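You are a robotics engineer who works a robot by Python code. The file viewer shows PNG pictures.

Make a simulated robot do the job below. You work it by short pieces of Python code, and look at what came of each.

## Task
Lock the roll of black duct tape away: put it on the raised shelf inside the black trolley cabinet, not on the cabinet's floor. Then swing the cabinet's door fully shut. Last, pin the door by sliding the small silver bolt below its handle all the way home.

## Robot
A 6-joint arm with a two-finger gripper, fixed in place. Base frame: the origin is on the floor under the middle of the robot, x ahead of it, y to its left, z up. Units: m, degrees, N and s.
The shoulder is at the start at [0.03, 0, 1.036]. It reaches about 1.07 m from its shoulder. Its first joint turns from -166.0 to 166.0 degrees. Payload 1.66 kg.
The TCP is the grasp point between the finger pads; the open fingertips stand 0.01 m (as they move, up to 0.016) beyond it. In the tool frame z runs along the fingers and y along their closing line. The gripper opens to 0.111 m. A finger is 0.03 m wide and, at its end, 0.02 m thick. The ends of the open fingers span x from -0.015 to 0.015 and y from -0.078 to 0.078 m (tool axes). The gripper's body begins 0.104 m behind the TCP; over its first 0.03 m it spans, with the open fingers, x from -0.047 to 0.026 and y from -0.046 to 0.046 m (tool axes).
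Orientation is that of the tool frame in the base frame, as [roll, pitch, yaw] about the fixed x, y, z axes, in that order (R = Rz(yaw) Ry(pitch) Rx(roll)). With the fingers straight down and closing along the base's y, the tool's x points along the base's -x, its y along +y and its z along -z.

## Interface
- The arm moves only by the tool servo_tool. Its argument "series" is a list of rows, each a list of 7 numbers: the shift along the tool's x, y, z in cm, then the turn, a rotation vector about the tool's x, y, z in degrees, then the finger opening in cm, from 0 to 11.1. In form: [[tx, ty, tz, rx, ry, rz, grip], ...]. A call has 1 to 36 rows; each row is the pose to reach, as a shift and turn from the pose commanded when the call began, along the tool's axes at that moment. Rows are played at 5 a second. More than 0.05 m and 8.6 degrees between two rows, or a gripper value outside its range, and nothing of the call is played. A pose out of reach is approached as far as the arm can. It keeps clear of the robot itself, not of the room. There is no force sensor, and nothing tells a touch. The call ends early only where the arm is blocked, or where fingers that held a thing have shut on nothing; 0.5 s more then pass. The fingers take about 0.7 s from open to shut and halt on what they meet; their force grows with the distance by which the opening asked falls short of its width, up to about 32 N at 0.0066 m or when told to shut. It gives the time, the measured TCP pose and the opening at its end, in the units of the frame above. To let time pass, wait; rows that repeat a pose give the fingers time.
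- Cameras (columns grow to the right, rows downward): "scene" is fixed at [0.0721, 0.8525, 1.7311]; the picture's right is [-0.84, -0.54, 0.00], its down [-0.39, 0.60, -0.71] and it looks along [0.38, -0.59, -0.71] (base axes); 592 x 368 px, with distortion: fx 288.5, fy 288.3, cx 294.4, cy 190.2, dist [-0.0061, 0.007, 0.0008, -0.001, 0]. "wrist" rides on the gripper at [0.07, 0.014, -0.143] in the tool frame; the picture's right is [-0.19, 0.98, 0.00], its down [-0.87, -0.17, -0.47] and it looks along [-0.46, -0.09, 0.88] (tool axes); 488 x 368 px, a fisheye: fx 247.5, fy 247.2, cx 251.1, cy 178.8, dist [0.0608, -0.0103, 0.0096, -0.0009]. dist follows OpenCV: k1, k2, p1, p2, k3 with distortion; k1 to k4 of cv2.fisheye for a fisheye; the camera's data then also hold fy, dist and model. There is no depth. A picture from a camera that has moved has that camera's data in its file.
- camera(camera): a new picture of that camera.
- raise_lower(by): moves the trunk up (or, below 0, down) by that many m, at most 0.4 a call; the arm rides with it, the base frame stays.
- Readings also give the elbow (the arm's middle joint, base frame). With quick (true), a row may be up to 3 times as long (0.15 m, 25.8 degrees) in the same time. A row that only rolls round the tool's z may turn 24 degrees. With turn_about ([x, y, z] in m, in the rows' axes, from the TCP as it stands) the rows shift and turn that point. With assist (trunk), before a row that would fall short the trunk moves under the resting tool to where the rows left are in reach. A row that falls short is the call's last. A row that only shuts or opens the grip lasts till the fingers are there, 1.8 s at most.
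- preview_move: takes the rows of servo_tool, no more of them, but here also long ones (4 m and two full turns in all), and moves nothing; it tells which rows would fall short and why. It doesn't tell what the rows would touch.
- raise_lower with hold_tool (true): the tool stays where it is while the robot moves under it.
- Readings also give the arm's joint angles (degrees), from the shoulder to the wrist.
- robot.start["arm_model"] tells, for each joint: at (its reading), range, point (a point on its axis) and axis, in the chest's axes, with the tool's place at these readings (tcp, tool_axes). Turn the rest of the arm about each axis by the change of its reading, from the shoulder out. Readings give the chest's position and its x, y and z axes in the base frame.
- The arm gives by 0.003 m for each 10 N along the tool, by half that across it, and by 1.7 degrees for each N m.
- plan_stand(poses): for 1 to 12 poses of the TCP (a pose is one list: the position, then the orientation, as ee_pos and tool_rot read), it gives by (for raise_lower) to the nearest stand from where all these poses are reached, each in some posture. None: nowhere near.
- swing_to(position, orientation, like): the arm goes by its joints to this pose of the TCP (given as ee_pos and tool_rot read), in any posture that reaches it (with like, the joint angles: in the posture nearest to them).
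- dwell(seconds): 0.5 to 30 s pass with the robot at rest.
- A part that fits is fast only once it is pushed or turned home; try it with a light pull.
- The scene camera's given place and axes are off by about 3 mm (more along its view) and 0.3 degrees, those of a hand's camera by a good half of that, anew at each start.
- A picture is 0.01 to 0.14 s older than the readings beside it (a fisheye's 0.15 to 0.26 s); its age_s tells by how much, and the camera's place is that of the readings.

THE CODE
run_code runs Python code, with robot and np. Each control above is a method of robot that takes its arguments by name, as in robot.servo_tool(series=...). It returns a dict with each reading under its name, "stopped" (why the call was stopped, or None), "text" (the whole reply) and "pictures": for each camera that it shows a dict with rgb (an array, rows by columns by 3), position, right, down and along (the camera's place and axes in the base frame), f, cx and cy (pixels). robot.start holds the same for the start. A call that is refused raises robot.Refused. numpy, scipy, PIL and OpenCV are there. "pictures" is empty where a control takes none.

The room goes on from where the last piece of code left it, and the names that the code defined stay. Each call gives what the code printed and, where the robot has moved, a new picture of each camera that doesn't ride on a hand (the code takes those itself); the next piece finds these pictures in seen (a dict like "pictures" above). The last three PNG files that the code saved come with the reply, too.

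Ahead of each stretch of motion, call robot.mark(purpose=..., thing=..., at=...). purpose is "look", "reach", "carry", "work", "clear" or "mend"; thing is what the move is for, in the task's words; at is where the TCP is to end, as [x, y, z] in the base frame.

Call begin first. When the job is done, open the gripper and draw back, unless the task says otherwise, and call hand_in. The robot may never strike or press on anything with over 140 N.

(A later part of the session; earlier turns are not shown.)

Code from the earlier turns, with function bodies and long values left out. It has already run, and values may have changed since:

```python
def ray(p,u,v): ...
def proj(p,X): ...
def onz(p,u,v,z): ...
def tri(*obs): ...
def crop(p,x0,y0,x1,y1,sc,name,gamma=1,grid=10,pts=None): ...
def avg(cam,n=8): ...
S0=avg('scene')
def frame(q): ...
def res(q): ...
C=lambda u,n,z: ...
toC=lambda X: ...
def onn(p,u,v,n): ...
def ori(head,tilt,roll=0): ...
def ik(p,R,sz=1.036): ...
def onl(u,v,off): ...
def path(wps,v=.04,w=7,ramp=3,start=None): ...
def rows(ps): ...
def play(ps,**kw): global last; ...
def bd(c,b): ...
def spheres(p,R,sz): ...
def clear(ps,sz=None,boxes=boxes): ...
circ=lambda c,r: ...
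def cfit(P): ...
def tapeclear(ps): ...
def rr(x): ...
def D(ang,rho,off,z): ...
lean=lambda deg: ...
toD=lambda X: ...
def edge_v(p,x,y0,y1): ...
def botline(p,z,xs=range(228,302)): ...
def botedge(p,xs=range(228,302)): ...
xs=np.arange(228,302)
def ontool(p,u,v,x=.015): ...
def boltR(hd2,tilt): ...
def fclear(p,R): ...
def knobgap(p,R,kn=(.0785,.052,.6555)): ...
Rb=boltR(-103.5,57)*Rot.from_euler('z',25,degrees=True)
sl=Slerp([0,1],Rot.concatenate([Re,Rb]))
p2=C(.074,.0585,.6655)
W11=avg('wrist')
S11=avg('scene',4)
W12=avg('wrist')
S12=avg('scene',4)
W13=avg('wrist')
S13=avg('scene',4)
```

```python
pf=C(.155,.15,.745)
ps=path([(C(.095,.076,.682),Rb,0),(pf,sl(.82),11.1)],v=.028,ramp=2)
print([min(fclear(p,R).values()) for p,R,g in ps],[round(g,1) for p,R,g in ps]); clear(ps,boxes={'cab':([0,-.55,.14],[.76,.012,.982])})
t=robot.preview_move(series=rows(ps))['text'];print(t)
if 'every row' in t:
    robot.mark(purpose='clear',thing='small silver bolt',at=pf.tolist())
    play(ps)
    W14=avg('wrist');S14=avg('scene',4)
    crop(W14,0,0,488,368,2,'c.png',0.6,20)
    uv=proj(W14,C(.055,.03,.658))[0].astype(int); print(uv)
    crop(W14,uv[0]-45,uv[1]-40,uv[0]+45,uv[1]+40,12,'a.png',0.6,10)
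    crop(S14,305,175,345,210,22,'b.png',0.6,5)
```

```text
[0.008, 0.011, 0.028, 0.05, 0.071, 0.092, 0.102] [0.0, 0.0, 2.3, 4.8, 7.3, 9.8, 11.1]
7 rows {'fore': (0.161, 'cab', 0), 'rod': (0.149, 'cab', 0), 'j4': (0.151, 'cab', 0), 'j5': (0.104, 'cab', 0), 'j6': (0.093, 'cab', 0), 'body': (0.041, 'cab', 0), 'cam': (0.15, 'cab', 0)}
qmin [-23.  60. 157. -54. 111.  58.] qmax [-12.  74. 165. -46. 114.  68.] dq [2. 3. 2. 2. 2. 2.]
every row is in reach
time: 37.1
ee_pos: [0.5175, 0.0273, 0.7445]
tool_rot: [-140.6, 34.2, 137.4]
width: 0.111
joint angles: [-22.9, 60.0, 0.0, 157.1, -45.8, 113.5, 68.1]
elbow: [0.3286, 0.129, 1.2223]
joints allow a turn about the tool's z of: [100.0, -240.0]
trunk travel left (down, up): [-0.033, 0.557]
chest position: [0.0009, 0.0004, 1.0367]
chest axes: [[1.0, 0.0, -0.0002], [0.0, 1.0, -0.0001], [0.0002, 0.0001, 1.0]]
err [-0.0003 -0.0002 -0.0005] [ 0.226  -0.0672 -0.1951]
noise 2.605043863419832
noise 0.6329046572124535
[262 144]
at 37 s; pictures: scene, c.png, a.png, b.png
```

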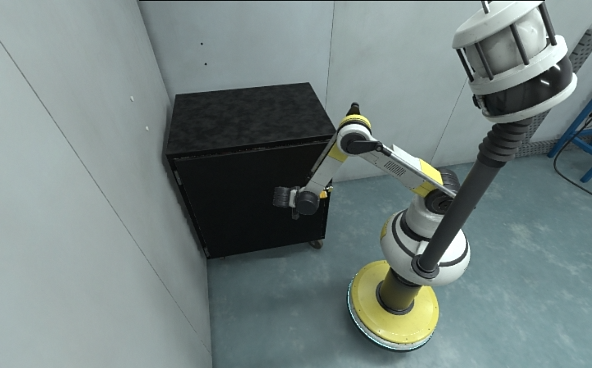

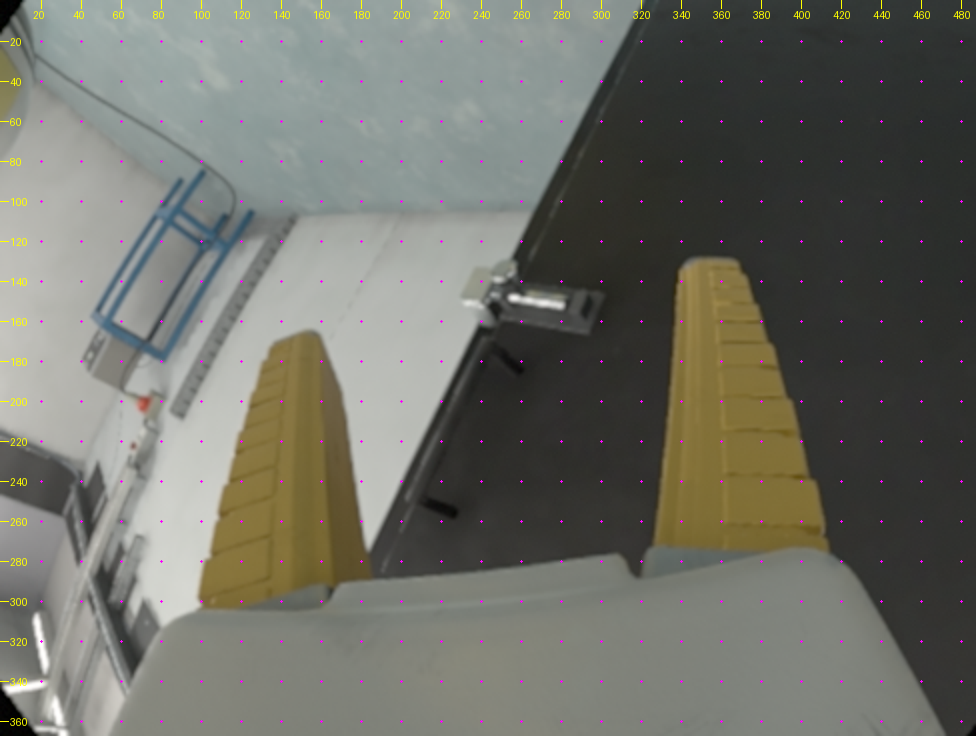

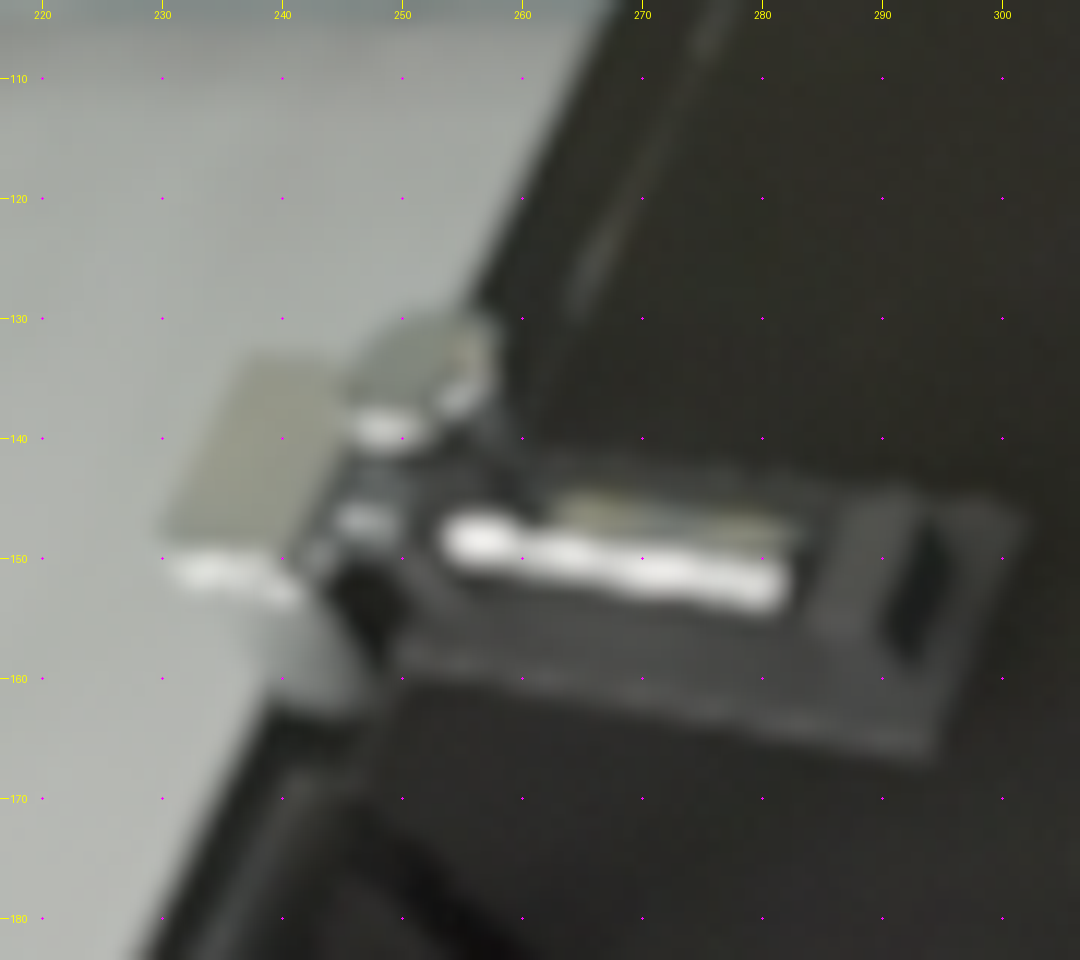

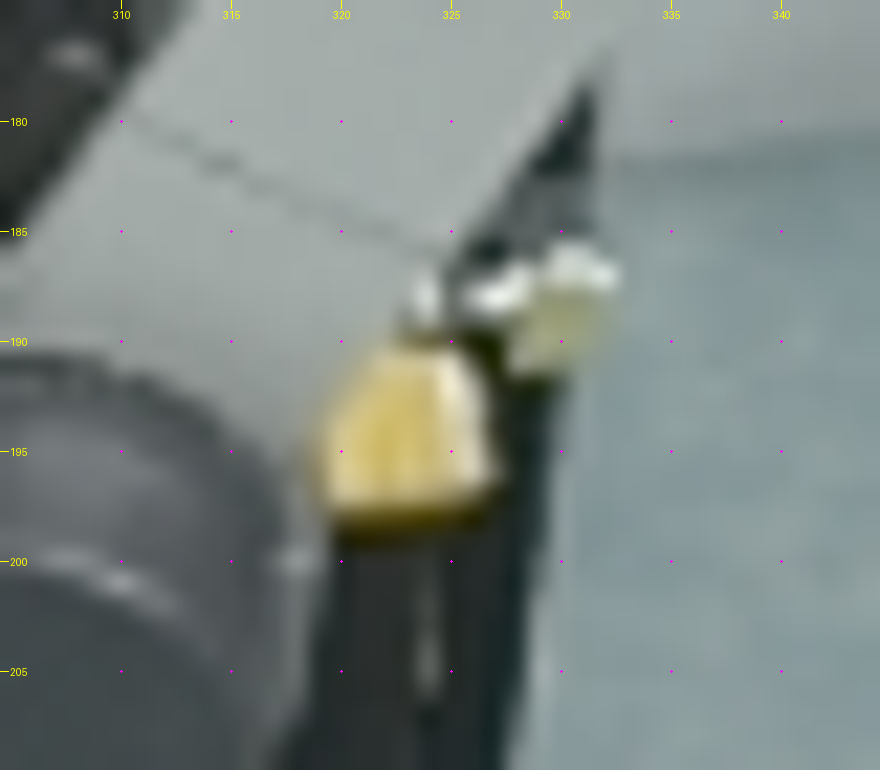

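```python
print('knob',toC(onn(W14,251.8,135.3,.0527)),'tail',toC(onn(W14,283,150.5,.022)),'front guide edge',toC(onn(W14,253.5,147,.026)))
P=np.array([toC(onz(S14,x,y,.178)) for x,y in zip(xs,botedge(S14))]); print('door line',np.polyfit(P[:,0],P[:,1],1))
print('cabinet top edge shift px',np.mean([edge_v(S14,x,84,98)-edge_v(S0,x,84,98) for x in range(185,230)]))
```

```text
knob [0.0504 0.0527 0.6595] tail [0.0834 0.022  0.6586] front guide edge [0.0387 0.026  0.662 ]
door line [-0.0005  0.0114]
cabinet top edge shift px -0.0003121990675913998
at 37 s; pictures: none, as the robot has not moved
```

Request:
hand_in()

```text
Handed in.
```

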